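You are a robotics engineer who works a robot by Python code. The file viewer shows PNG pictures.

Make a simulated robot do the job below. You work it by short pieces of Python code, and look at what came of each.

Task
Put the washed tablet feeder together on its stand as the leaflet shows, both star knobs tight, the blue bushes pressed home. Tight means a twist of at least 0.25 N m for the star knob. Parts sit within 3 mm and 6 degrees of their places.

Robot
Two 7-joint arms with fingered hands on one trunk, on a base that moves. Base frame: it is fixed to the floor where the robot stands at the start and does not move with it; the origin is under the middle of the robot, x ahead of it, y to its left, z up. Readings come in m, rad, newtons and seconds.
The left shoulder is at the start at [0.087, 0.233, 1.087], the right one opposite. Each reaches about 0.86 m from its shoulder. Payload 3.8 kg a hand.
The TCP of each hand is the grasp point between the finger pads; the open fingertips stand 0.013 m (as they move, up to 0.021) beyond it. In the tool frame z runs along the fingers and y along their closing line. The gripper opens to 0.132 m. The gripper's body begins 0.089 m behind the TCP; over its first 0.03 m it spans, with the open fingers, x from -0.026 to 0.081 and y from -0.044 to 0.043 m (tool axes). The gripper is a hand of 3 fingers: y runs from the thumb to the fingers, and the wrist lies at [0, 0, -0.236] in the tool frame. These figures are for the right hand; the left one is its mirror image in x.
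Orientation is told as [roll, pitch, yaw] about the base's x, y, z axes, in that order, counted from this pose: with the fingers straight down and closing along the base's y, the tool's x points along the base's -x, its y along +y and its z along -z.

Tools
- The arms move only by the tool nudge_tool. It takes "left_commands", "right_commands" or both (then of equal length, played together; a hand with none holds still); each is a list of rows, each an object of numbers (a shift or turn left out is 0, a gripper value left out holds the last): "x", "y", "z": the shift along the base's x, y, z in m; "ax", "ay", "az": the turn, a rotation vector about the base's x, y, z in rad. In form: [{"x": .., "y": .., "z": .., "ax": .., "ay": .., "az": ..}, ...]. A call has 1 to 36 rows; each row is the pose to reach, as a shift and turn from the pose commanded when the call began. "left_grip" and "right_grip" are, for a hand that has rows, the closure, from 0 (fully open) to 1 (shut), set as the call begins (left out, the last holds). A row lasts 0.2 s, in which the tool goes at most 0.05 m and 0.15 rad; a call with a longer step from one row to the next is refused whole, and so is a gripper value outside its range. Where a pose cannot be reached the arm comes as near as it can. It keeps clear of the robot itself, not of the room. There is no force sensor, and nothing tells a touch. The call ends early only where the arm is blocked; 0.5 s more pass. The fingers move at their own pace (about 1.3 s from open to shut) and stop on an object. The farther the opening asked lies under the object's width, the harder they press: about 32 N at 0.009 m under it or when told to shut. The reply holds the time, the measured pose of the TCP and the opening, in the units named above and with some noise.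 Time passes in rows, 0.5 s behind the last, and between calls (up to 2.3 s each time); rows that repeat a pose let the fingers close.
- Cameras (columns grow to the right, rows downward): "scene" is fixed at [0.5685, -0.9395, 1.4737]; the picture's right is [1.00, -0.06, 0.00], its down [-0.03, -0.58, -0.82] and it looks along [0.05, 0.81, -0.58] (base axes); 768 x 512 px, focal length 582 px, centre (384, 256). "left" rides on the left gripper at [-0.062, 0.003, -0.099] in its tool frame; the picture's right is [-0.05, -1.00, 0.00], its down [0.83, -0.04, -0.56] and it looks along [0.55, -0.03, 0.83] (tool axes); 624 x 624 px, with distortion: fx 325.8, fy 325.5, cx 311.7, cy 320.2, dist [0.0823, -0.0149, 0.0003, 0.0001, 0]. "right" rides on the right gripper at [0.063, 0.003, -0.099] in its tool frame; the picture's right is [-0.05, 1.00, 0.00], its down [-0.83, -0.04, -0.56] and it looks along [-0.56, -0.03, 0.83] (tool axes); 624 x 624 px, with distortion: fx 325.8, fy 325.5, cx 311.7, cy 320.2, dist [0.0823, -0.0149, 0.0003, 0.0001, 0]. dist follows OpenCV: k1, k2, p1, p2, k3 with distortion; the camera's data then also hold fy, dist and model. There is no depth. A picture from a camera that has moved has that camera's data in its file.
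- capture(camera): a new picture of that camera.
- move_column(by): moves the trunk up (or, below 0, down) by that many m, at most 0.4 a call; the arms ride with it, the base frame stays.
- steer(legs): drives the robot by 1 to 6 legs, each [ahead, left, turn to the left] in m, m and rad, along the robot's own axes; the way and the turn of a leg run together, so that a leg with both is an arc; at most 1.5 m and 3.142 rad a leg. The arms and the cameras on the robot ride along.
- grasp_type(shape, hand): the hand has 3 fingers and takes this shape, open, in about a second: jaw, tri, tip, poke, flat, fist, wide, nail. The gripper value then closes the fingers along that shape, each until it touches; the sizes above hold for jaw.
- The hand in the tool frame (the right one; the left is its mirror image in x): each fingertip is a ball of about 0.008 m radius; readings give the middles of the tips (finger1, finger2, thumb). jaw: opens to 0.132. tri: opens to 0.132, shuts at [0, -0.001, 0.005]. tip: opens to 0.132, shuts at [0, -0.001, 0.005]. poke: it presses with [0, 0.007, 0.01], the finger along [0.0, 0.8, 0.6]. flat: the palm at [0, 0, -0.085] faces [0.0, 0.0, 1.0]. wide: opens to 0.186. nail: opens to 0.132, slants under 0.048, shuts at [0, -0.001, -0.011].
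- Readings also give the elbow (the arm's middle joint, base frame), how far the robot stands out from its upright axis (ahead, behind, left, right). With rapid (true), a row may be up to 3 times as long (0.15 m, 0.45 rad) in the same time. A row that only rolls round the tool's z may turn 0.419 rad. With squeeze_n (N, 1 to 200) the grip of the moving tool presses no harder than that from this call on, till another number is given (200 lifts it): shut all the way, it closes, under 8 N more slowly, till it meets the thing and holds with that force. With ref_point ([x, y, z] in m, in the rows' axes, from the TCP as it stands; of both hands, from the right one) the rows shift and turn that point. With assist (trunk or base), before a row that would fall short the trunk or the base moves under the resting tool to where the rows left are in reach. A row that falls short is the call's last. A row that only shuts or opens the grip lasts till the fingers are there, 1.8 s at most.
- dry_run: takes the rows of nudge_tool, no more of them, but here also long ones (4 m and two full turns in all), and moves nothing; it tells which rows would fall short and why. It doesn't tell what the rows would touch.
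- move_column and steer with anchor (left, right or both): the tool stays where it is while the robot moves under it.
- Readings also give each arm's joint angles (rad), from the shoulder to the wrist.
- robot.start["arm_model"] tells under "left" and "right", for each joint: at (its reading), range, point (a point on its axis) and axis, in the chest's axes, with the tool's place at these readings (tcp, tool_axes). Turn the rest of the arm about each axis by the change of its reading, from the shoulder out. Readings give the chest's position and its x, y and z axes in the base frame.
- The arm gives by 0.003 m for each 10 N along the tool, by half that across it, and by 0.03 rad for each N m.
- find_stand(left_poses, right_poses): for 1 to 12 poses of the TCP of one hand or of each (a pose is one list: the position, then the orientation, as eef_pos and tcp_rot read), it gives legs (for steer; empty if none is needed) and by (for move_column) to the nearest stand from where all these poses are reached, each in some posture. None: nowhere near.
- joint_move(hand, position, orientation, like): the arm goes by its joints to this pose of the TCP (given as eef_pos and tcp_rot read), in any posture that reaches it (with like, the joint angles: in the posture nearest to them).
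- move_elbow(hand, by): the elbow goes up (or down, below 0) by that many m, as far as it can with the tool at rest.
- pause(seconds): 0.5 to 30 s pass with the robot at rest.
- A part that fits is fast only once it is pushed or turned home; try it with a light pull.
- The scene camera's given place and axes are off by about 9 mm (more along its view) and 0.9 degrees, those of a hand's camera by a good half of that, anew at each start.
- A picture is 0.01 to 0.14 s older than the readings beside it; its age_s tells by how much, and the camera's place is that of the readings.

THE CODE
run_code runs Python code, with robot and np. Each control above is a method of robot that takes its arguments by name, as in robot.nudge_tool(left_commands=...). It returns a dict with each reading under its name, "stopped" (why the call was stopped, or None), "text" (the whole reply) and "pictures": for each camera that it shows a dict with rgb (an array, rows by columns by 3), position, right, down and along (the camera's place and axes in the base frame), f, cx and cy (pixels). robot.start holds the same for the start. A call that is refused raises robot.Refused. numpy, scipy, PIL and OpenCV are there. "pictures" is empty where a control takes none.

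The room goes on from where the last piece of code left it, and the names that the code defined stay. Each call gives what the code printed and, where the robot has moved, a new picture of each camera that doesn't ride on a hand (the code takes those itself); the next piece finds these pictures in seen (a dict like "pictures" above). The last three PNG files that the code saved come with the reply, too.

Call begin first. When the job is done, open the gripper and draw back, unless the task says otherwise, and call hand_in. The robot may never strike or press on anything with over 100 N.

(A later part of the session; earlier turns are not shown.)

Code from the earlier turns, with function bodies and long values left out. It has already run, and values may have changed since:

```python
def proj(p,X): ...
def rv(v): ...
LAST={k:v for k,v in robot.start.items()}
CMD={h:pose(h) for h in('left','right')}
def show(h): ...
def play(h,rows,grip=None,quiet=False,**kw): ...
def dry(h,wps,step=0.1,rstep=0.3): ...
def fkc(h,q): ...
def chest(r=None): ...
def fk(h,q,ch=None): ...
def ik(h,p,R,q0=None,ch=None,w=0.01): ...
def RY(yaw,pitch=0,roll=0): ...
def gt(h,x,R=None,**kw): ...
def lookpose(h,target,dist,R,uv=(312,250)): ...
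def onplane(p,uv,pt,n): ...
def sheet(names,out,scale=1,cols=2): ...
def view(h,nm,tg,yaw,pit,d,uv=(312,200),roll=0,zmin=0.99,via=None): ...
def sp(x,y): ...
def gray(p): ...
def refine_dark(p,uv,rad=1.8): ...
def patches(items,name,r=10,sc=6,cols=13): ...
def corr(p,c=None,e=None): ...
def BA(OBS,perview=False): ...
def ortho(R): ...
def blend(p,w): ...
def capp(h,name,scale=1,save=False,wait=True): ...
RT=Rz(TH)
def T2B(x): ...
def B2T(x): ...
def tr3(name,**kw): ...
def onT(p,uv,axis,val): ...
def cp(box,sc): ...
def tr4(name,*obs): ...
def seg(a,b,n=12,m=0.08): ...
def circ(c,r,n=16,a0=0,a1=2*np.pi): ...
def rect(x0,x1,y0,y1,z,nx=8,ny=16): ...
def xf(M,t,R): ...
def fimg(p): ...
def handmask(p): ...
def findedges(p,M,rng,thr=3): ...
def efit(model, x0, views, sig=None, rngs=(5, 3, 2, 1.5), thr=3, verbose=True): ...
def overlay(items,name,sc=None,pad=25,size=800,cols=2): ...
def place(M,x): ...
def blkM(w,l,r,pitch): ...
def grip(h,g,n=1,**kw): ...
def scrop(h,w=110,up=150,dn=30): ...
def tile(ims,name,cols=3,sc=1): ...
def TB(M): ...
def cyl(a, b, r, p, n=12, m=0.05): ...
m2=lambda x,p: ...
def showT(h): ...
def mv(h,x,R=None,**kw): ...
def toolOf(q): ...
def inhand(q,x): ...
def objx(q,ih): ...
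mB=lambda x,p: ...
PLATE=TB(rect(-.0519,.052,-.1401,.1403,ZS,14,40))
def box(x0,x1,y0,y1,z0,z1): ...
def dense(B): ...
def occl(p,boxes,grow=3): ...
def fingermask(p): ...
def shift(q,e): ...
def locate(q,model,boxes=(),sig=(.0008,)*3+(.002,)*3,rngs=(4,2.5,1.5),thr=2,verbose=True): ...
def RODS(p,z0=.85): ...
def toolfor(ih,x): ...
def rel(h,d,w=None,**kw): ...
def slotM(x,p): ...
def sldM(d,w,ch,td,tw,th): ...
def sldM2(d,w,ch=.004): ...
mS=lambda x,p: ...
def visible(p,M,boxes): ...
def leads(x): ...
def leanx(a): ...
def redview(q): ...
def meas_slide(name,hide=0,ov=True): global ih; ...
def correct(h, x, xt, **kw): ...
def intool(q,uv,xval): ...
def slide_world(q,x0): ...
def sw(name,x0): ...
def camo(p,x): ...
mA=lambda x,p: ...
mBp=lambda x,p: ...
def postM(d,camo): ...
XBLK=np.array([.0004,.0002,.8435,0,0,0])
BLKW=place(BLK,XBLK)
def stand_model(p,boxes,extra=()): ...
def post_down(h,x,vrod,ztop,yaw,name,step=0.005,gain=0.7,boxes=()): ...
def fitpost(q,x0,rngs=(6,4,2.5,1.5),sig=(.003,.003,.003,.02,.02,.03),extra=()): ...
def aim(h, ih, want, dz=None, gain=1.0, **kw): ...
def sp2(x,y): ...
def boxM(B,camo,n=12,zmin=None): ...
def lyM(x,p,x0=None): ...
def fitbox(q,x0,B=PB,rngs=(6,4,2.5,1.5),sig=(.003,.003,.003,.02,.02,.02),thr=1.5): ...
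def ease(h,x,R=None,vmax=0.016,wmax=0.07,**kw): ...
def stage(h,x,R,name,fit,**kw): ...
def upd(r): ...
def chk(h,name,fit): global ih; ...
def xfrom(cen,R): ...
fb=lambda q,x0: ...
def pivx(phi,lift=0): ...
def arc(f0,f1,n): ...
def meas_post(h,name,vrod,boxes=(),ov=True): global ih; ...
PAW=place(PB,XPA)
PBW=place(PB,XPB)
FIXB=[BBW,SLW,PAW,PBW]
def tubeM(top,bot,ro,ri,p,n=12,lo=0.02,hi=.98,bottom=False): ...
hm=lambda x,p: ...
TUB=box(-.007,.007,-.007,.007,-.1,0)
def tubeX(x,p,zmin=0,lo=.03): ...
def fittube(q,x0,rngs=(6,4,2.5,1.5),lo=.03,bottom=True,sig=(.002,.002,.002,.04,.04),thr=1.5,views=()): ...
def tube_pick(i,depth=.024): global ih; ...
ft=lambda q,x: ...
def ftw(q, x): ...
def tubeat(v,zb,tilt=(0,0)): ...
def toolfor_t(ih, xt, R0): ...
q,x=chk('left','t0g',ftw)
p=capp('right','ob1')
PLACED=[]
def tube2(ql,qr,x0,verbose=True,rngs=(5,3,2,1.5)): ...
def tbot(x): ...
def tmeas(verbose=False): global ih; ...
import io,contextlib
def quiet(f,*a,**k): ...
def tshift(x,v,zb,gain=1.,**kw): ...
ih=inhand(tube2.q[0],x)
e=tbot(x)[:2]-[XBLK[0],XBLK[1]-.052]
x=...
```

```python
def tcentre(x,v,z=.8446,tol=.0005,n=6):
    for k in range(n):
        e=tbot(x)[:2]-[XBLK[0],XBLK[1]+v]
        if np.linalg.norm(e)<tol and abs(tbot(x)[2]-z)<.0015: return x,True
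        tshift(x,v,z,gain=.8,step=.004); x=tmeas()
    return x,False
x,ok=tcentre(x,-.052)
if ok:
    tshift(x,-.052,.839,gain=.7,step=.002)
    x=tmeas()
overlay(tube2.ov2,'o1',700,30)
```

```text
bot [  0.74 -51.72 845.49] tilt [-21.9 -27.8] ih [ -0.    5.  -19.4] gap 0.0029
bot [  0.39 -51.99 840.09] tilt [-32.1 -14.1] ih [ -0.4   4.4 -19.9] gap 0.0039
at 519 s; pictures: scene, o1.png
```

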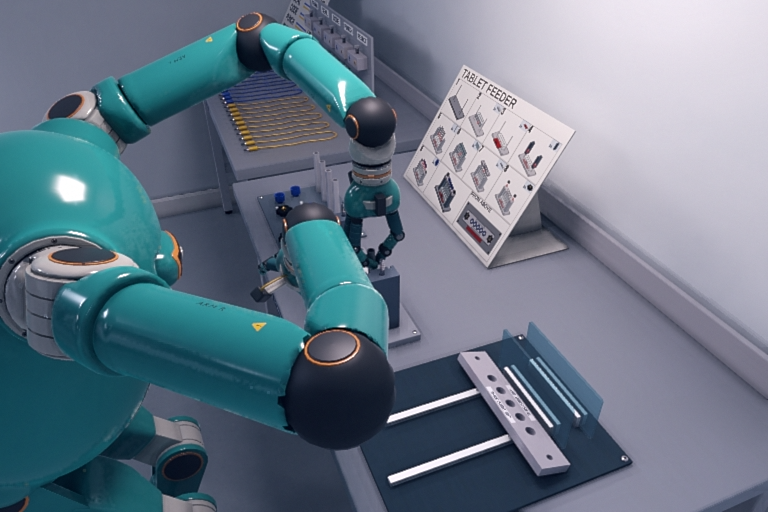

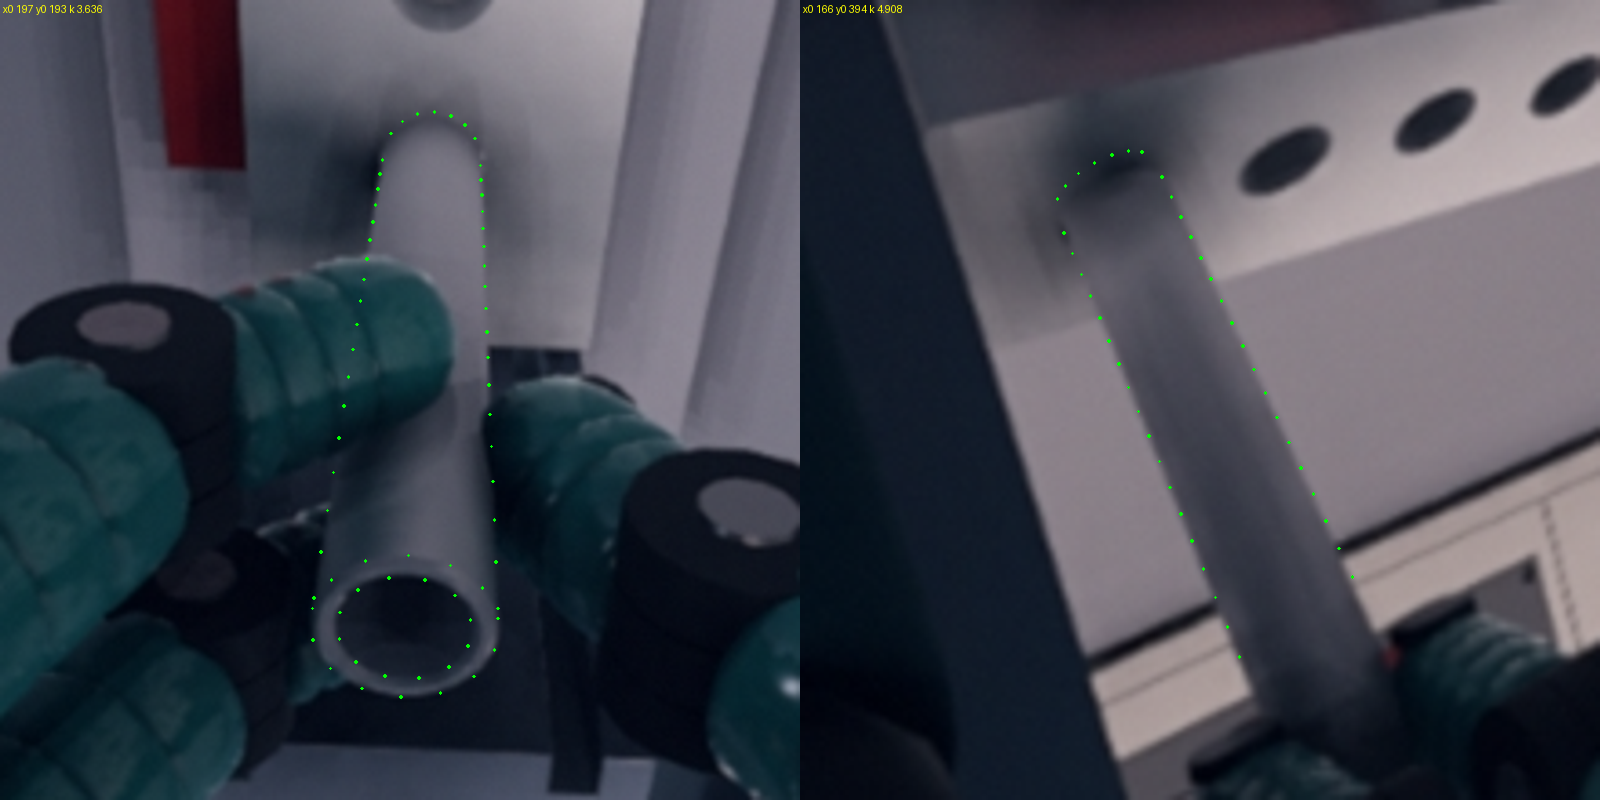

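```python
def tube2(ql,qr,x0,verbose=True,rngs=(5,3,2,1.5)):
    tb=[place(TUB,x0)]+[place(TUB,t) for t in PLACED]
    big=[place(TUB*[1.3,1.3,1,1,1,1],x0)]+tb[1:]
    def sm(p):
        return np.vstack([visible(p,PLATE,FIXB+big),visible(p,BLKW,big+[PAW,PBW]),visible(p,BLKW,big+[PAW,PBW])])
    a=locate(ql,sm,big,sig=(.001,)*3+(.003,)*3,rngs=(5,3,2,1.5),verbose=verbose); Ma=locate.M
    b=locate(qr,sm,big,sig=(.001,)*3+(.003,)*3,rngs=(5,3,2,1.5),verbose=verbose); Mb=locate.M
    z=rv(x0[3:6])[:,2]; a0=np.cross([0,0,1],z)[:2]
    zb=tbot(x0)[2]; ins=zb<.8428; lo=max(.03,(.847-zb)/.1)
    def m0(x,p):
        t,bt=tubeX(x,p)
        return tubeM(t,bt,.007,.005,p,18,lo,.6,not ins)[26:] if p['h']=='right' else tubeM(t,bt,.007,.005,p,18,lo,.98,not ins)
    xi=np.r_[x0[:3],a0]; keep={}
    for p in (a,b):
        M=m0(xi,p); mk=occl(p,([PBW] if p['h']=='left' else [])+[place(TUB,t) for t in PLACED if p['h']=='right' and t[1]<x0[1] and False],2) if p['h']=='left' and x0[1]>.02 else np.zeros((624,624),bool)
        uv=np.clip(np.round(proj(p,M[:,:3])).astype(int),0,623); keep[p['h']]=~mk[uv[:,1],uv[:,0]]
    m=lambda x,p: m0(x,p)[keep[p['h']]]
    x=efit(m,xi,[a,b],rngs=rngs,thr=1.5,sig=(.002,.002,.002,.04,.04),verbose=verbose)
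    tube2.ov=[(a,np.vstack([Ma,m(x,a)])),(b,np.vstack([Mb,m(x,b)]))]; tube2.ov2=[(a,m(x,a)),(b,m(x,b))]; tube2.q=(a,b)
    return np.r_[x,0]
def tmeas(verbose=False):
    global ih
    r=robot.pause(seconds=.5); upd(r)
    ql=corr(capp('left','tm')); qr=corr(capp('right','tmr'))
    x=objx(ql,ih); zb=tbot(x)[2]
    x=quiet(fittube,ql,x,rngs=(6,4,2.5,1.5),sig=(.002,.002,.002,.04,.04),bottom=zb>.843,lo=max(.03,(.847-zb)/.1))
    x=tube2(ql,qr,x,verbose); i2=inhand(tube2.q[0],x); 
    print('top',np.round(x[:3]*1000,1),'bot',np.round(tbot(x)*1000,2),'tilt',np.round(x[3:5]*1000,1),'ih',np.round(i2[0]*1000,1),'gap',LAST['left_finger_gap']); ih=i2; return x
def ttop(x,v,dz,gain=1.,**kw):
    d=np.r_[(np.array([XBLK[0],XBLK[1]+v])-x[:2])*.77*gain,dz]; return quiet(rel,'left',d,**kw)
ttop(x,-.052,-.003,step=.002); x=tmeas()
ttop(x,-.052,-.005,gain=.7,step=.002); x=tmeas()
ttop(x,-.052,-.004,gain=.7,step=.002); x=tmeas()
overlay(tube2.ov2,'o1',700,30)
```

```text
top [ -0.7 -51.7 935.7] bot [  0.86 -52.21 835.72] tilt [ -5.6 -15.2] ih [  0.6   4.3 -19.3] gap 0.0039
top [  0.7 -52.1 930.6] bot [  0.88 -52.47 830.58] tilt [-3.7 -1.3] ih [  0.6   4.1 -19.3] gap 0.0038
top [  1.  -52.2 929.3] bot [  0.86 -52.16 829.34] tilt [0.3 1.2] ih [  0.7   4.  -20.2] gap 0.0042
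at 526 s; pictures: scene, o1.png
```

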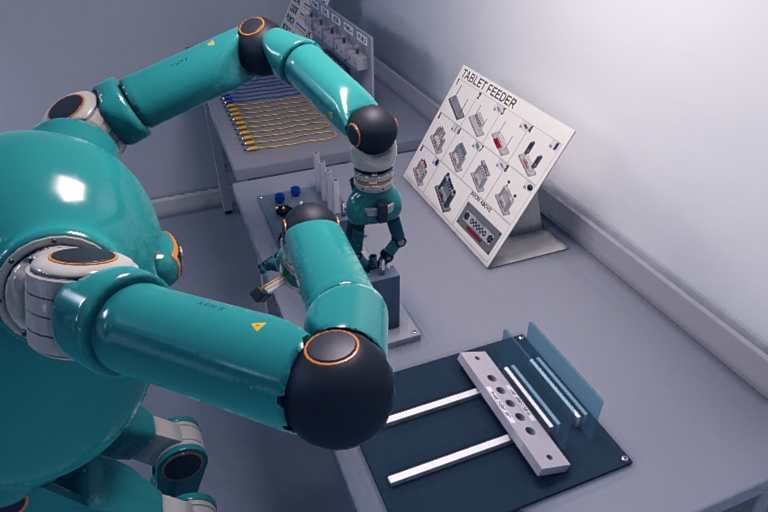

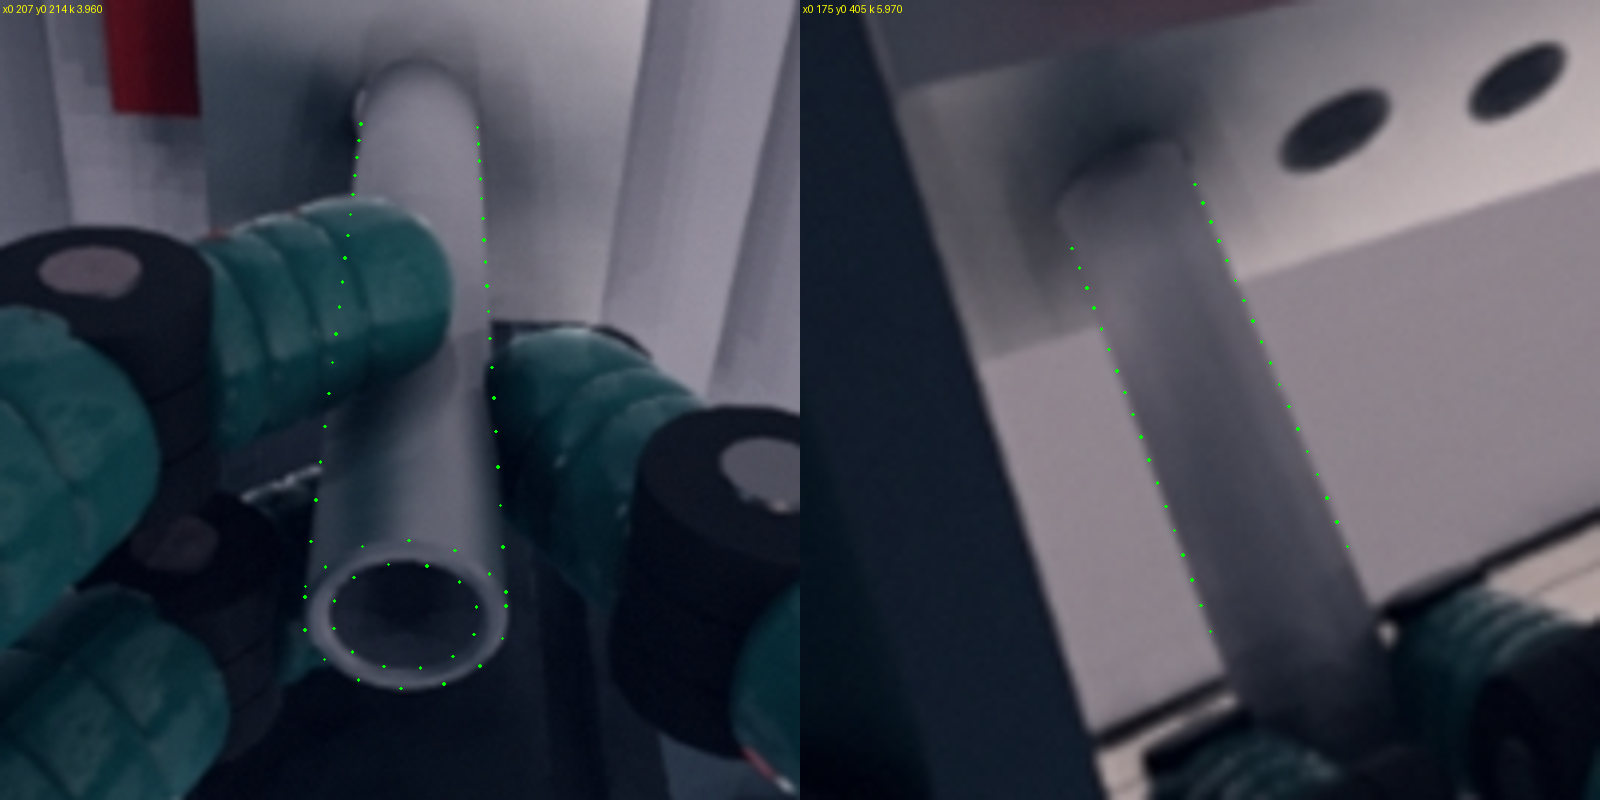

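```python
def trelease(x,g=.83):
    quiet(rel,'left',(0,0,.001))
    grip('left',g,n=3); r=robot.pause(seconds=.8); upd(r); print(LAST['left_fingertips'])
    c=B2T(CMD['left'][0]); ease('left',(c[0],c[1],.955),vmax=.012)
    r=robot.pause(seconds=.5); upd(r)
    ql=corr(capp('left','tm')); qr=corr(capp('right','tmr'))
    x=tube2(ql,qr,x,False); print('left standing: top',np.round(x[:3]*1000,1),'tilt',np.round(x[3:5]*1000,1)); return x
x=trelease(x)
overlay(tube2.ov2,'o1',700,30)
```

```text
[[-0.0125, 0.0196, 0.0056], [0.0119, 0.0201, 0.0055], [0.0002, -0.0194, 0.0039]]
left T [ 0.0053 -0.0521  0.9561] cmd [ 0.0039 -0.0517  0.955 ] rot err [-0.004  0.    -0.002] gap 0.0237 tips [[-12.5, 19.6, 5.6], [11.9, 20.1, 5.5], [0.2, -19.4, 3.9]]
left standing: top [  0.7 -52.  929.4] tilt [-6.1  0.9]
at 533 s; pictures: scene, o1.png
```

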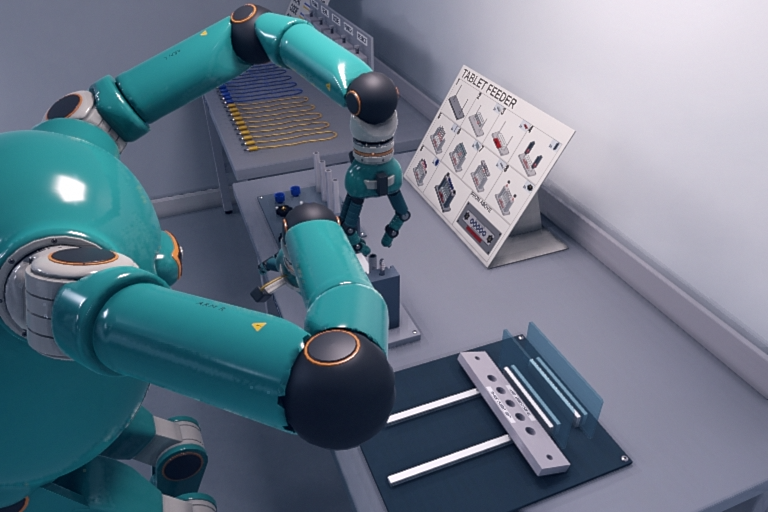

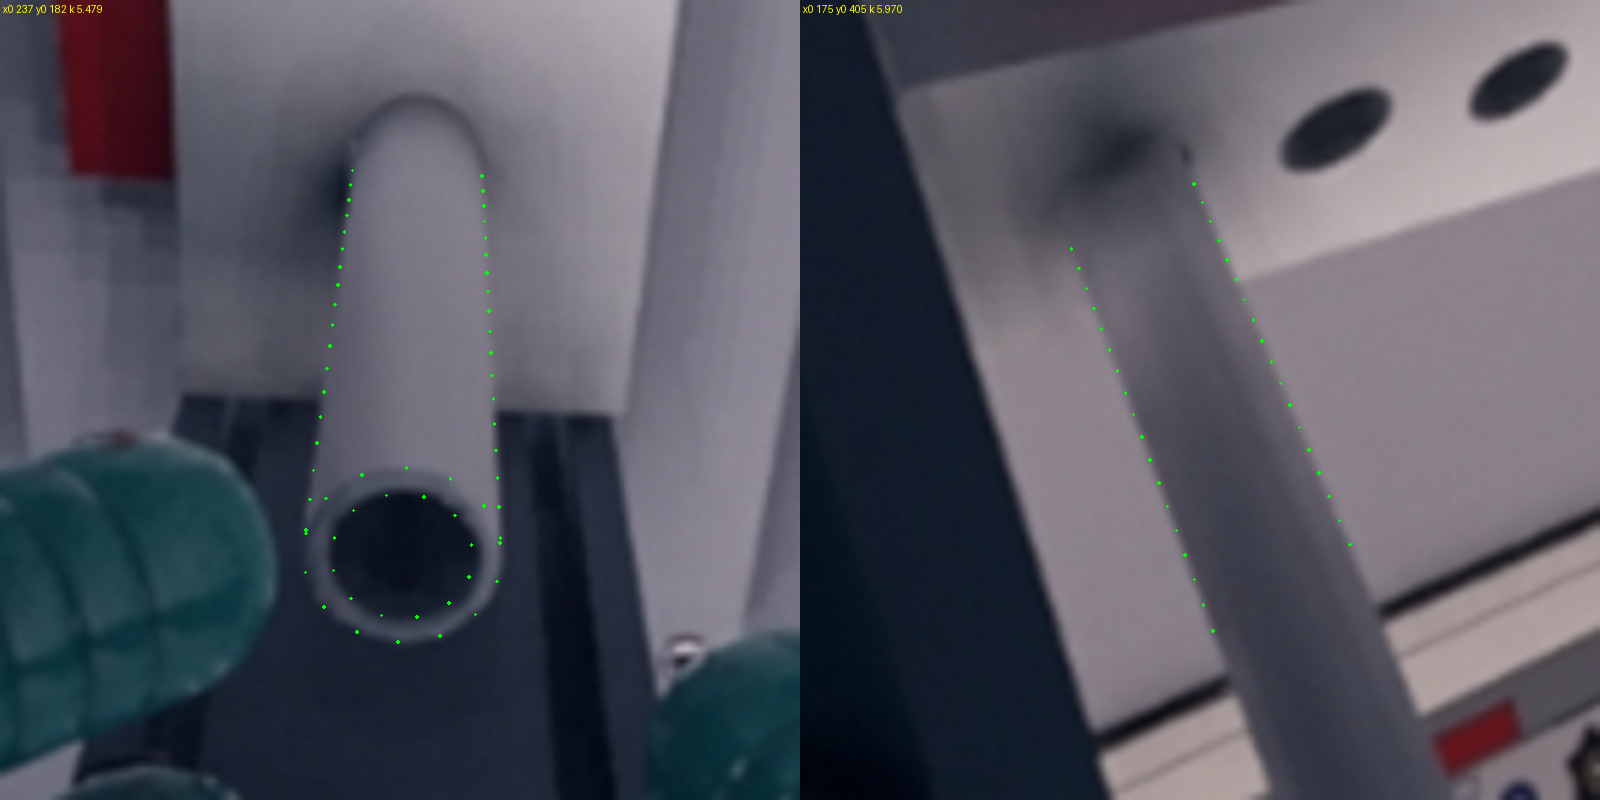

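```python
PLACED.append(x.copy())
_tubeM=tubeM
def tubeM(top,bot,ro,ri,p,n=12,lo=0.02,hi=.98,bottom=False): return _tubeM(top,bot,ro,.0053,p,n,lo,hi,bottom)
def tube_get(i,sq=9):
    global ih
    c=B2T(CMD['left'][0]); quiet(ease,'left',(c[0],c[1],.99),vmax=.03)
    quiet(ease,'left',(.037,.19+.048*i,.985),RY(90),vmax=.045,wmax=.12,grip=.72)
    q,x=tube_pick(i,depth=.026)
    grip('left',1.0,squeeze_n=sq); r=robot.pause(seconds=.8); upd(r)
    q,x=chk('left','ta',ftw); print(LAST['left_fingertips'])
    c=B2T(CMD['left'][0]); quiet(ease,'left',c+[0,0,.022],vmax=.008)
    q,x=chk('left','tb',ftw)
    quiet(ease,'left',c+[0,0,.050],vmax=.008)
    q,x=chk('left','tc',ftw); print(np.round(x,4),LAST['left_fingertips'])
    return q,x
q,x=tube_get(1)
overlay([(q,fittube.M)],'o1',700,60)
```

```text
left T [0.0373 0.2717 0.9502] cmd [0.037 0.272 0.95 ] rot err [-0.005  0.004 -0.001] gap 0.0377 tips [[-11.9, 26.1, 5.6], [12.0, 26.4, 5.2], [-0.2, -28.1, 3.6]]
left T [0.0376 0.2723 0.9153] cmd [0.037 0.272 0.915] rot err [-0.005  0.004 -0.001] gap 0.0377 tips [[-11.9, 26.1, 5.6], [12.0, 26.4, 5.2], [-0.2, -28.1, 3.6]]
n 62 med 0.16 in 0.85 x mm [ 36.9 272.1 904.2   0.6   0.3] sd [0.05 0.26 0.43 3.02 1.47]
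[0.0008 0.     0.0112]
left T [0.0416 0.2716 0.8777] cmd [0.04   0.2712 0.8778] rot err [-0.005  0.003  0.002] gap 0.0377 tips [[-11.9, 26.1, 5.6], [12.0, 26.4, 5.2], [-0.2, -28.1, 3.6]]
n 61 med 0.11 in 0.92 x mm [ 37.9 271.2 904.9   0.4  -0.2] sd [0.04 0.18 0.18 2.76 1.16]
[ 0.0005  0.003  -0.0272]
  sc 57 n 52 med 0.51 in 0.6 x mm [ 36.5 259.4 896.4  91.2 -21. ] sd [0.07 0.53 0.52 4.09 1.54]
ta ih [ 12.3   4.4 -18.8] turned [ 21.5 -90.9   0.9] gap 0.0042 chest z 1.0803
[[-0.0119, 0.0061, 0.0052], [0.0111, 0.0116, 0.005], [-0.0005, -0.0089, 0.003]]
  sc 99 n 48 med 0.21 in 0.83 x mm [ 36.9 268.  927.1  32.7  -7.9] sd [0.04 0.29 0.25 2.85 1.13]
tb ih [  3.5   4.7 -27.5] turned [-13.8  59.4   0.2] gap 0.0042 chest z 1.0803
  sc 93 n 55 med 0.27 in 0.76 x mm [ 35.1 268.  955.5  22.3 -51.7] sd [0.04 0.27 0.25 2.26 1.62]
tc ih [  3.2   6.2 -27.4] turned [44.3  9.9  1.2] gap 0.0042 chest z 1.0792
[ 0.0351  0.268   0.9555  0.0223 -0.0517  0.    ] [[-0.0119, 0.0061, 0.0052], [0.0111, 0.0116, 0.005], [-0.0005, -0.0089, 0.003]]
at 548 s; pictures: scene, o1.png
```

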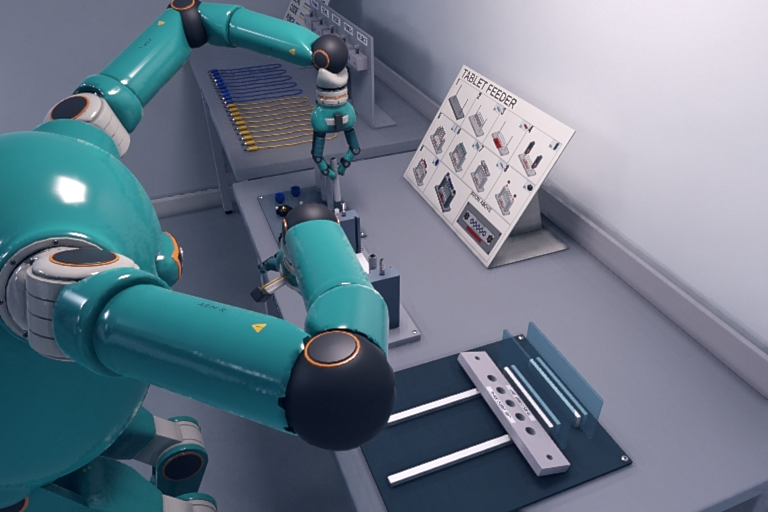

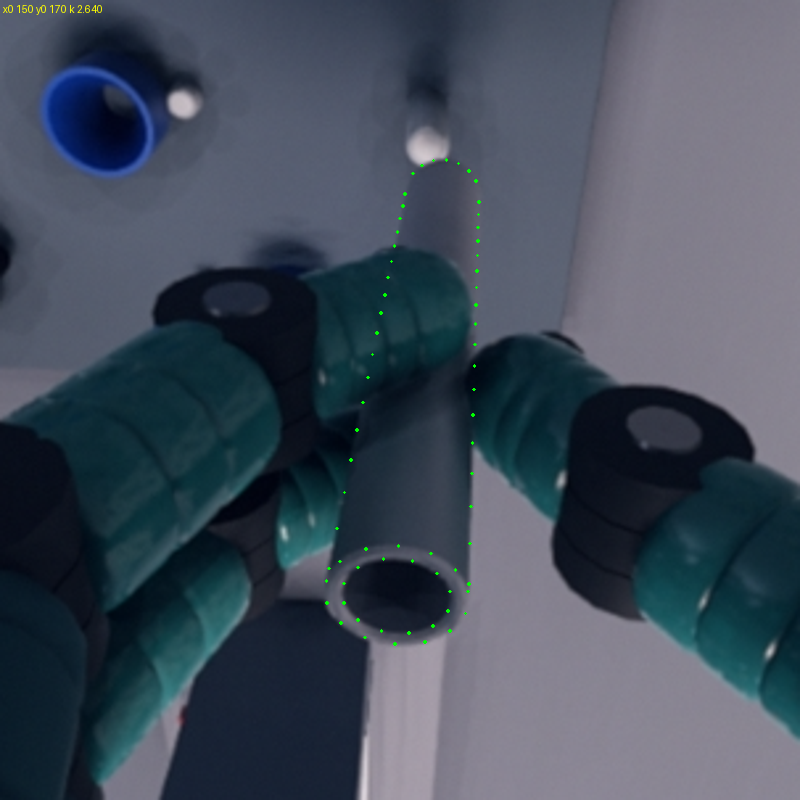

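```python
def tube_carry(v,yaw=65,vin=None):
    global ih
    xT,R=toolfor_t(ih,tubeat(v,.858),RY(90)); c=B2T(CMD['left'][0]); z=xT[2]
    quiet(ease,'left',(.075,c[1]-.04,z),R,vmax=.015)
    quiet(ease,'left',(.08,.16,z),R,vmax=.025)
    q,x=chk('left','td',ftw)
    vin=min(v+.02,.045) if vin is None else vin
    xT,R=toolfor_t(ih,tubeat(v,.858),RY(yaw))
    quiet(ease,'left',(.08,vin+.01,xT[2]),R,vmax=.02)
    q,x=chk('left','te',ftw)
    xT,R=toolfor_t(ih,tubeat(v,.858),RY(yaw))
    quiet(ease,'left',(.012,vin,xT[2]),R,vmax=.015)
    quiet(ease,'left',xT+[0,.002,0],R,vmax=.008)
    q,x=chk('left','tf',ftw)
    return tmeas()
x=tube_carry(-.026)
overlay(tube2.ov,'o1',700,10)
```

```text
sc 91 n 57 med 0.15 in 0.86 x mm [ 76.3 156.2 959.4   1.2  -6.1] sd [0.04 0.27 0.23 2.17 0.81]
td ih [  3.3   6.3 -27.3] turned [ 5.2 -2.7 -0.2] gap 0.0041 chest z 1.0792
  sc 90 n 51 med 0.25 in 0.88 x mm [ 76.    4.6 958.7   4.1  29.3] sd [0.13 0.27 0.27 2.47 1.59]
te ih [  2.7   5.8 -27.9] turned [ -15.6   27.  -434.5] gap 0.0028 chest z 1.0882
  sc 93 n 57 med 0.21 in 0.82 x mm [ -0.1 -22.7 958.9 -28.  -18.1] sd [0.14 0.24 0.24 1.9  1.43]
tf ih [  2.1   7.2 -27.9] turned [32.1 14.2  0.5] gap 0.0032 chest z 1.0882
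top [ -0.4 -22.7 958.6] bot [  1.69 -25.57 858.7 ] tilt [-28.6 -20.6] ih [  2.1   7.1 -27.9] gap 0.0032
at 560 s; pictures: scene, o1.png
```

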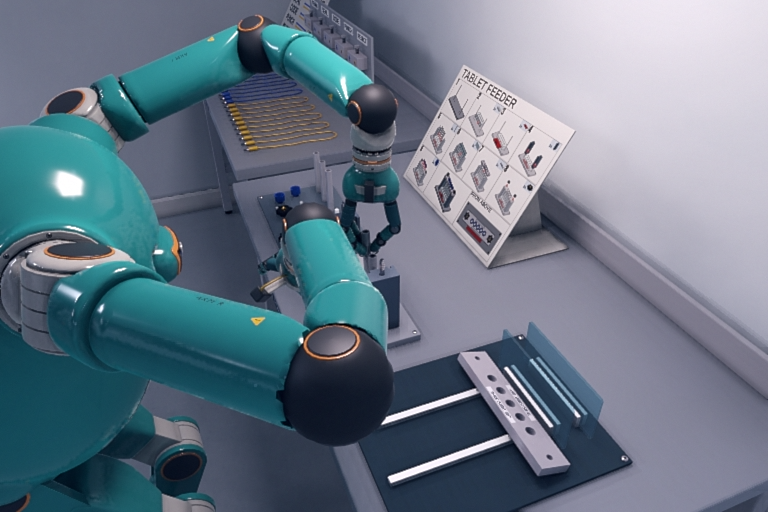

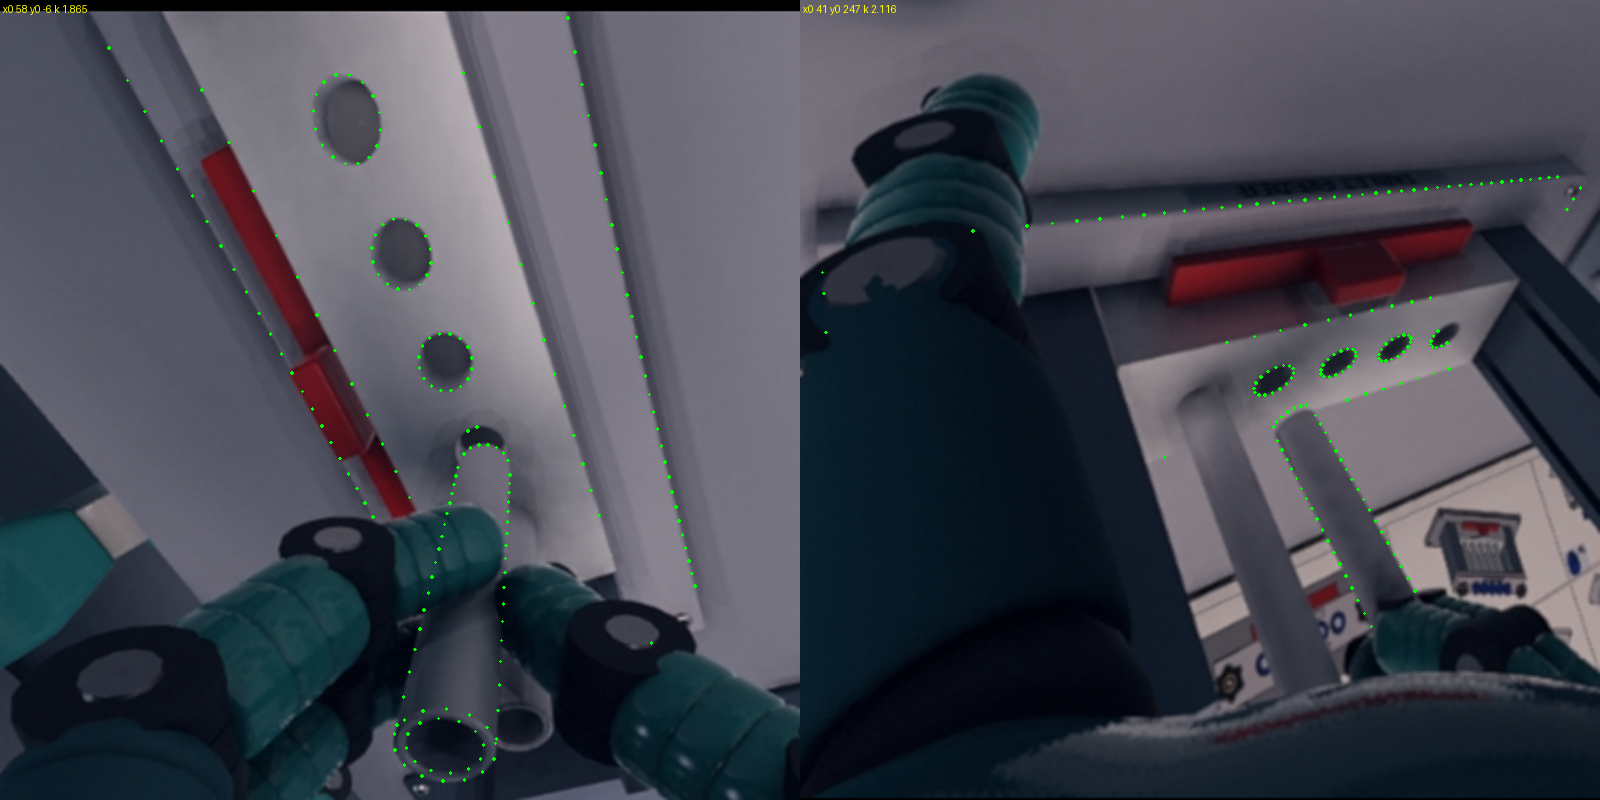

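```python
def tube_in(x,v):
    tshift(x,v,.8475,step=.004); x=tmeas()
    x,ok=tcentre(x,v,z=.8452)
    if not ok: print('not centred'); return x,False
    tshift(x,v,.839,gain=.7,step=.002); x=tmeas()
    if tbot(x)[2]>.8415: print('not in'); return x,False
    ttop(x,v,-.003,step=.002); x=tmeas()
    for k in range(4):
        z0=x[2]; dz=max(-.005,.9275-x[2])
        ttop(x,v,dz,gain=.7,step=.002); x=tmeas()
        if x[2]<.9302: return x,True
        if z0-x[2]<.001: print('stuck'); return x,False
    return x,False
x,ok=tube_in(x,-.026); print(ok)
overlay(tube2.ov2,'o1',700,30)
```

```text
top [ -1.9 -23.2 946.8] bot [  0.05 -26.19 846.84] tilt [-29.8 -19.6] ih [  2.2   7.2 -27.8] gap 0.0032
top [ -1.7 -23.  945.9] bot [  0.05 -26.11 845.97] tilt [-31.  -17.9] ih [  1.9   7.1 -28.1] gap 0.0032
top [  0.1 -24.3 937.4] bot [  0.43 -26.57 837.41] tilt [-22.5  -3.3] ih [  2.4   6.5 -27.7] gap 0.0032
top [  1.2 -25.9 934.8] bot [  0.22 -26.81 834.83] tilt [-8.7  9.5] ih [  2.7   5.9 -27.9] gap 0.0032
top [ -1.2 -25.4 930.2] bot [  0.06 -27.18 830.21] tilt [-18.2 -12.8] ih [  2.8   6.8 -27.7] gap 0.0032
True
at 573 s; pictures: scene, o1.png
```

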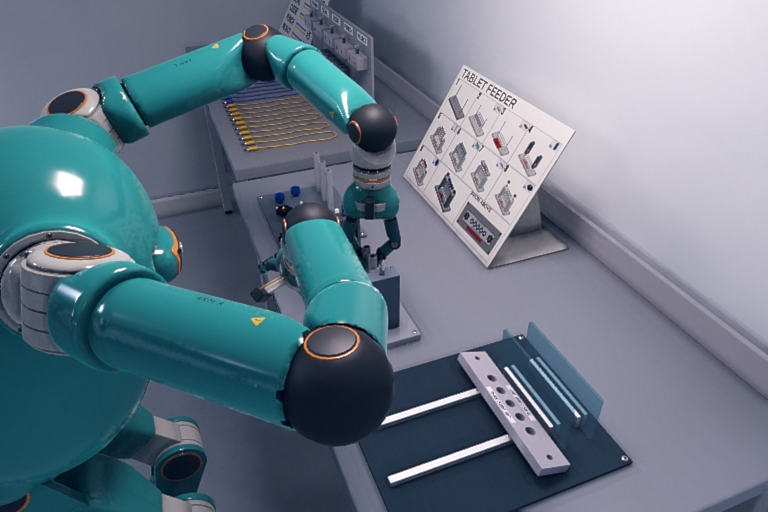

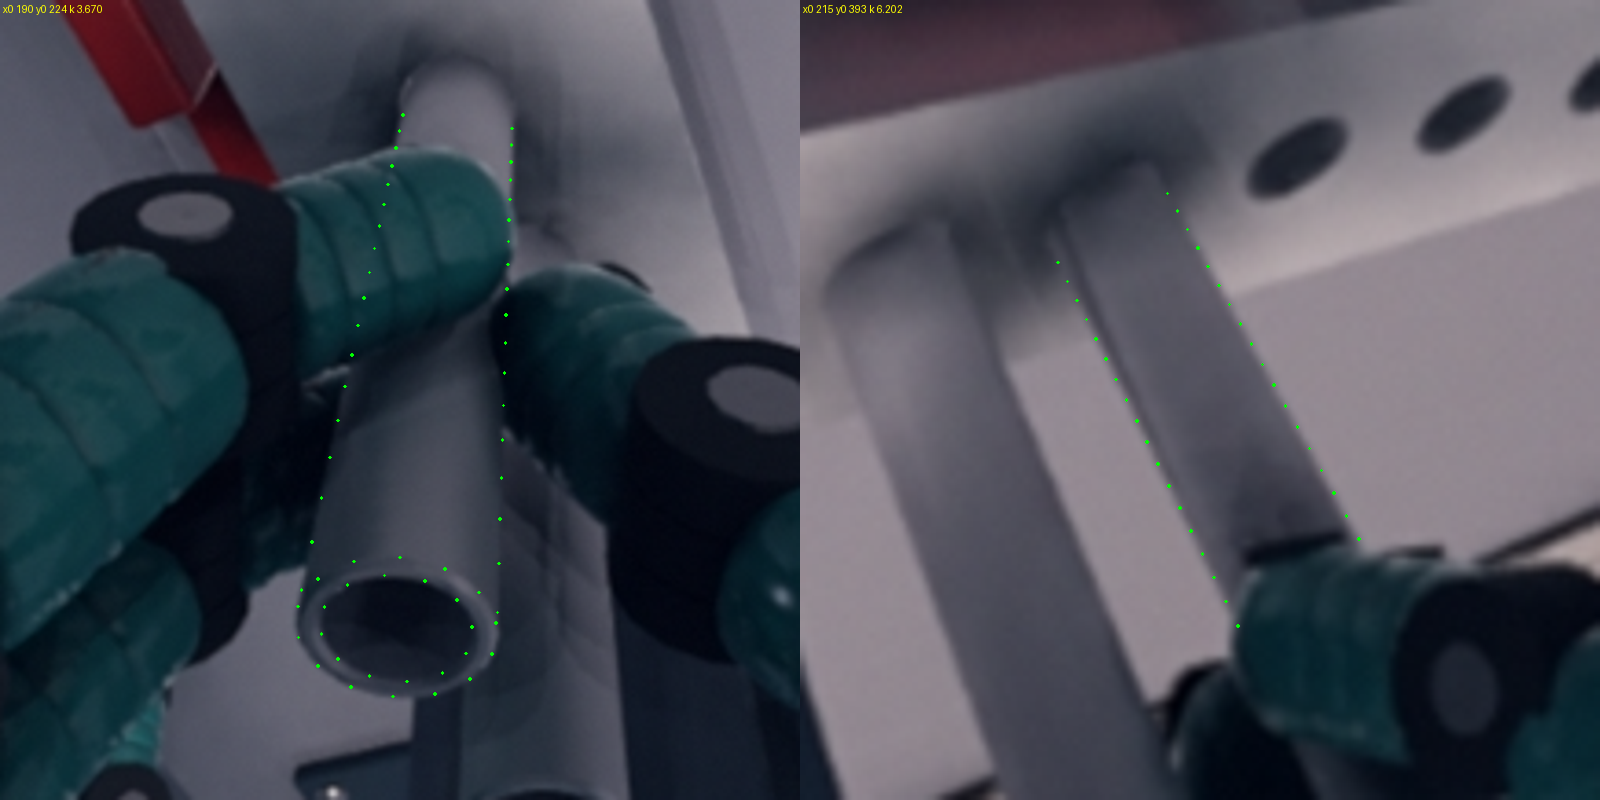

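```python
ttop(x,-.026,-.002,gain=.7,step=.002); x=tmeas()
x=trelease(x,g=.84)
overlay(tube2.ov2,'o1',700,60)
```

```text
top [ -1.1 -25.6 928.7] bot [  0.1  -27.01 828.75] tilt [-14.  -12.5] ih [  2.8   6.7 -27.8] gap 0.003
[[-0.0124, 0.0187, 0.0052], [0.0126, 0.019, 0.0048], [-0.0006, -0.0198, 0.004]]
left T [ 0.0067 -0.0242  0.9549] cmd [ 0.0056 -0.025   0.955 ] rot err [-0.     0.006  0.001] gap 0.0219 tips [[-12.4, 18.7, 5.2], [12.6, 19.0, 4.8], [-0.6, -19.8, 4.0]]
left standing: top [  0.1 -26.3 928.4] tilt [ 0.7 -0.1]
at 582 s; pictures: scene, o1.png
```

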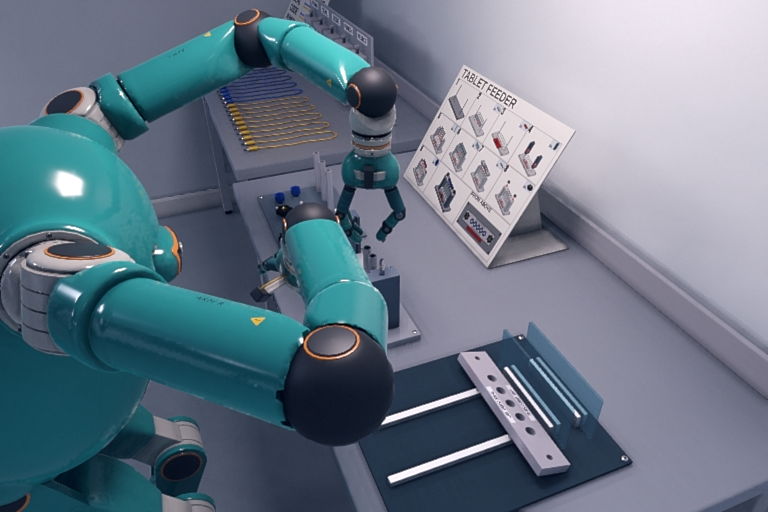

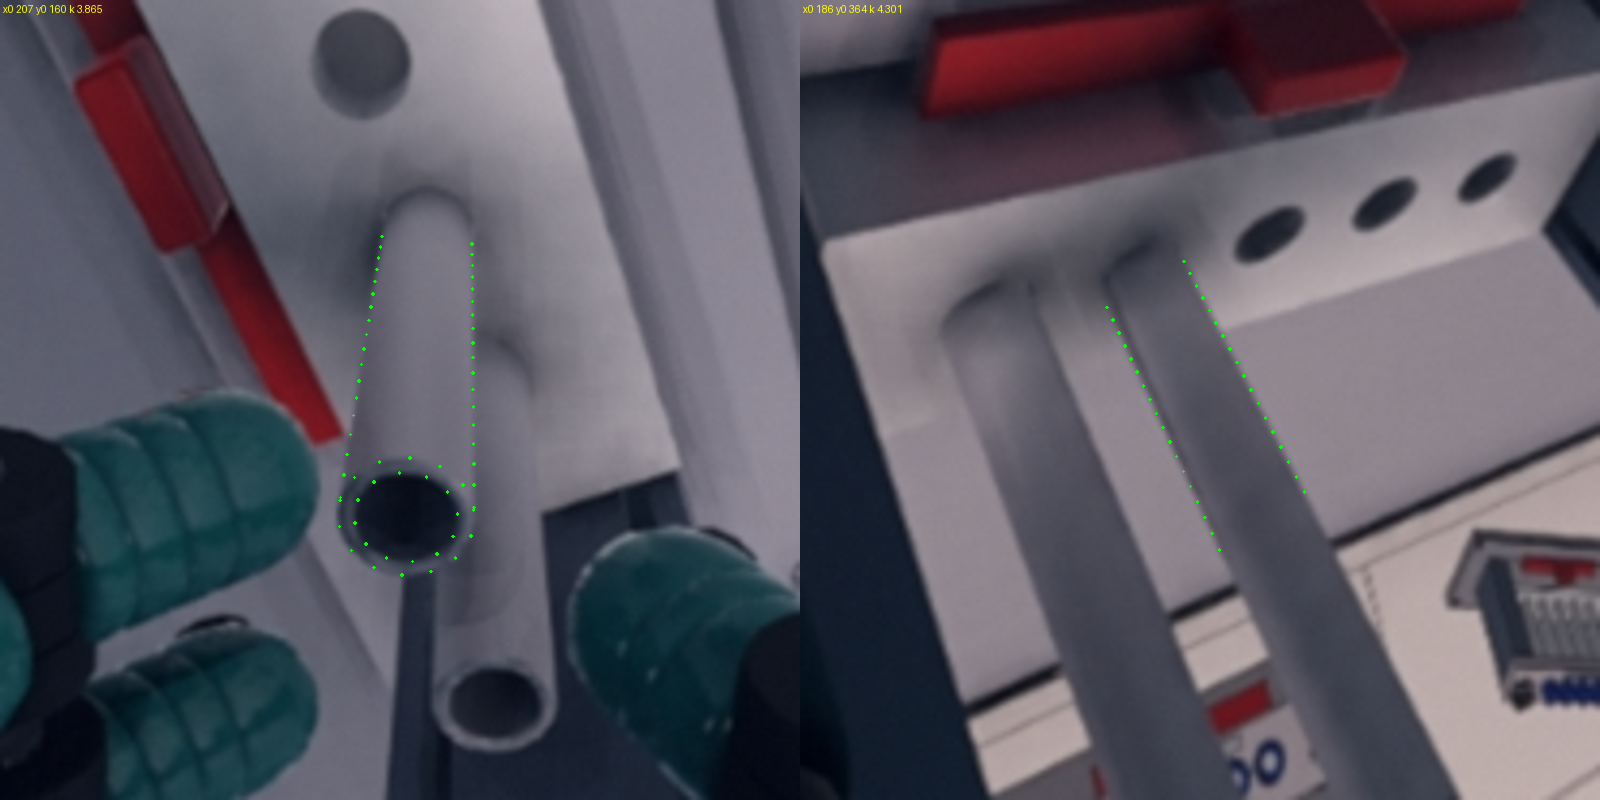

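```python
PLACED.append(x.copy())
def tube_get(i,sq=9):
    global ih
    c=B2T(CMD['left'][0]); quiet(ease,'left',(c[0],c[1],.99),vmax=.03)
    quiet(ease,'left',(.037,.19+.048*i,.985),RY(90),vmax=.045,wmax=.12,grip=.72)
    q,x=quiet(tube_pick,i,depth=.025); print('open',np.round(ih[0]*1000,1)); ih0=ih
    grip('left',1.0,squeeze_n=sq); r=robot.pause(seconds=.8); upd(r)
    q,x=chk('left','ta',lambda q,x: fittube(q,x,rngs=(8,5,3,1.5),lo=.05,bottom=False,sig=(.001,.001,.0005,.02,.02))); print(LAST['left_fingertips'])
    c=B2T(CMD['left'][0]); quiet(ease,'left',c+[0,0,.022],vmax=.008)
    q,x=chk('left','tb',ftw)
    quiet(ease,'left',c+[0,0,.050],vmax=.008)
    q,x=chk('left','tc',ftw); print(np.round(x,4),LAST['left_fingertips'])
    return q,x
q,x=tube_get(2)
overlay([(q,fittube.M)],'o1',700,60)
```

```text
open [ -0.6   3.5 -24. ]
n 37 med 0.75 in 0.43 x mm [ 36.1 312.6 899.  -60.7  -6.9] sd [ 0.09  0.7   0.63 20.08  3.2 ]
ta ih [  6.8   5.1 -19.3] turned [ 8.1 62.   0.3] gap 0.0023 chest z 1.0903
[[-0.0124, 0.0082, 0.0051], [0.0125, 0.0103, 0.0051], [-0.0003, -0.0091, 0.0041]]
  sc 71 n 47 med 0.66 in 0.45 x mm [ 35.5 314.2 923.3 -44.4 -14.6] sd [0.07 0.44 0.44 4.68 1.49]
tb ih [  5.4   5.7 -22. ] turned [  6.3 -15.7  -0.7] gap 0.0028 chest z 1.0903
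  sc 77 n 47 med 0.46 in 0.6 x mm [ 33.8 315.  952.3 -29.7 -33.3] sd [0.06 0.35 0.34 3.09 1.49]
tc ih [  4.4   6.7 -22.9] turned [ 19.5 -14.7  -0.4] gap 0.0028 chest z 1.0903
[ 0.0338  0.315   0.9523 -0.0297 -0.0333  0.    ] [[-0.0124, 0.0076, 0.0052], [0.0125, 0.0103, 0.0051], [-0.0002, -0.0094, 0.004]]
at 598 s; pictures: scene, o1.png
```

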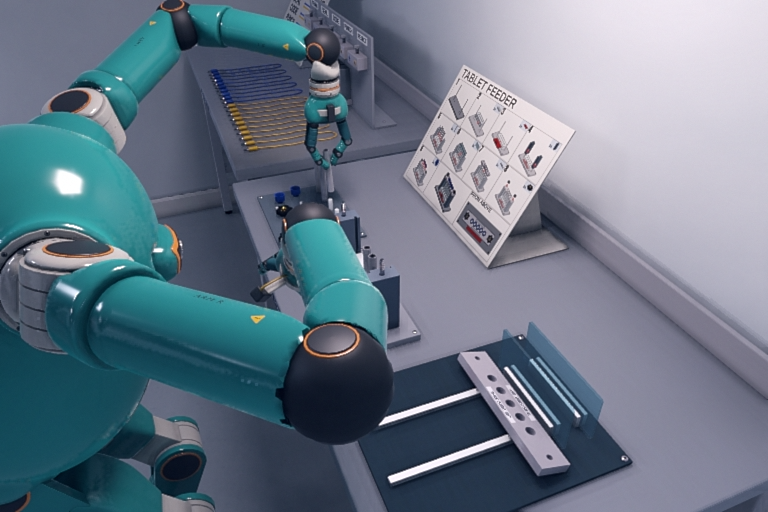

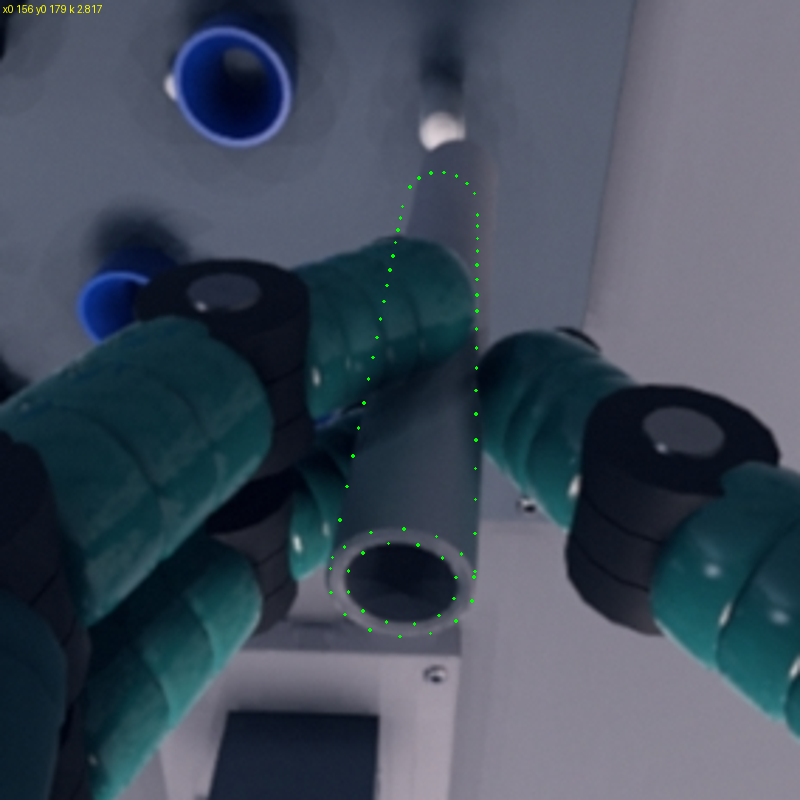

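```python
def tscore(q,M,rng=1.5):
    E,nn,ok=findedges(q,M,rng,1.5); d=np.abs(((proj(q,M[:,:3])-E)*nn).sum(1)); g=ok*np.exp(-.5*(d/(rng*.45))**2)
    return g.sum()+g[:26].sum()+2*g[-7:].sum()
def ftw(q,x):
    starts=[x]; pp,RR=toolOf(q); C=[]
    for d in (.016,.019,.022,.025,.028,.031):
        for ax in (-.06,-.03,0,.03,.06):
            for ay in (-.09,-.06,-.03,0,.03):
                for y in (.003,.0045):
                    a=np.array([ax,ay,1.]); a/=np.linalg.norm(a); top=np.array([.0005,y,.004])-a*(d+.004)
                    zt=-(RT.T@RR@a); xx=np.r_[B2T(pp+RR@top),np.cross([0,0,1],zt)]
                    C.append((tscore(q,tubeM(*tubeX(xx[:5],q),.007,.005,q,18,.03,.98,True),4),xx))
    C.sort(key=lambda c:-c[0]); best=None
    for xx in starts+[c[1] for c in C[:5]]:
        buf=io.StringIO()
        with contextlib.redirect_stdout(buf): xf_=fittube(q,xx,rngs=(5,3,2,1.5),sig=(.002,.002,.003,.03,.03))
        sc=tscore(q,fittube.M)
        if best is None or sc>best[0]: best=(sc,xf_,fittube.M,buf.getvalue().strip())
    fittube.M=best[2]; print('  sc',round(best[0]),best[3]); return best[1]
import time; t=time.time()
x=ftw(q,x); ih=inhand(q,x); print(ih[0],time.time()-t)
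overlay([(q,fittube.M)],'o1',700,60)
```

```text
sc 70 n 56 med 0.35 in 0.73 x mm [ 33.7 317.3 954.6  15.  -55.8] sd [0.05 0.32 0.34 2.84 1.57]
[ 0.0021  0.0068 -0.0252] 5.003197908401489
at 598 s; pictures: o1.png
```

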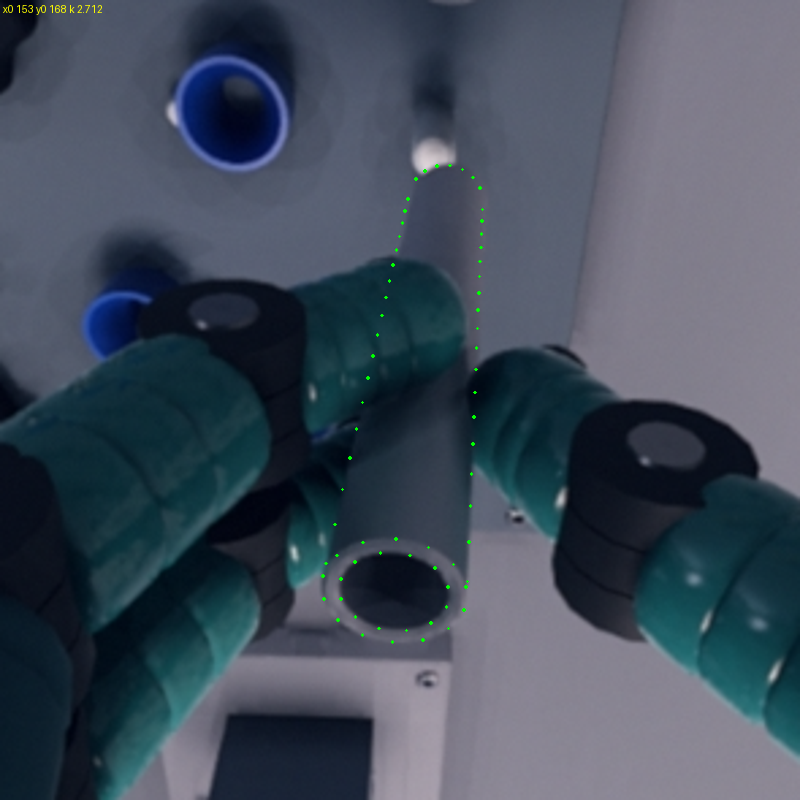

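```python
x=tube_carry(0.)
overlay(tube2.ov,'o1',700,10)
```

```text
sc 85 n 55 med 0.1 in 0.89 x mm [ 74.  157.4 957.5   3.6 -13.2] sd [0.05 0.27 0.24 2.08 0.87]
td ih [  2.5   6.9 -24.8] turned [11.9 -5.3  0.1] gap 0.0027 chest z 1.0859
  sc 68 n 52 med 0.22 in 0.88 x mm [ 75.   32.1 958.4  -0.6   2.6] sd [0.14 0.23 0.25 2.34 1.75]
te ih [  2.    6.9 -25.3] turned [   9.9   32.9 -431. ] gap 0.0027 chest z 1.0859
  sc 78 n 57 med 0.17 in 0.79 x mm [  0.3   3.  957.3   1.7  -1.1] sd [0.14 0.22 0.24 1.79 1.36]
tf ih [  2.2   7.1 -25.2] turned [ 2.8 -2.8 -0.5] gap 0.0027 chest z 1.0884
top [ -0.9   1.1 955.6] bot [  0.24   1.66 855.65] tilt [  5.4 -11.8] ih [  3.    7.  -24.4] gap 0.0027
at 611 s; pictures: scene, o1.png
```

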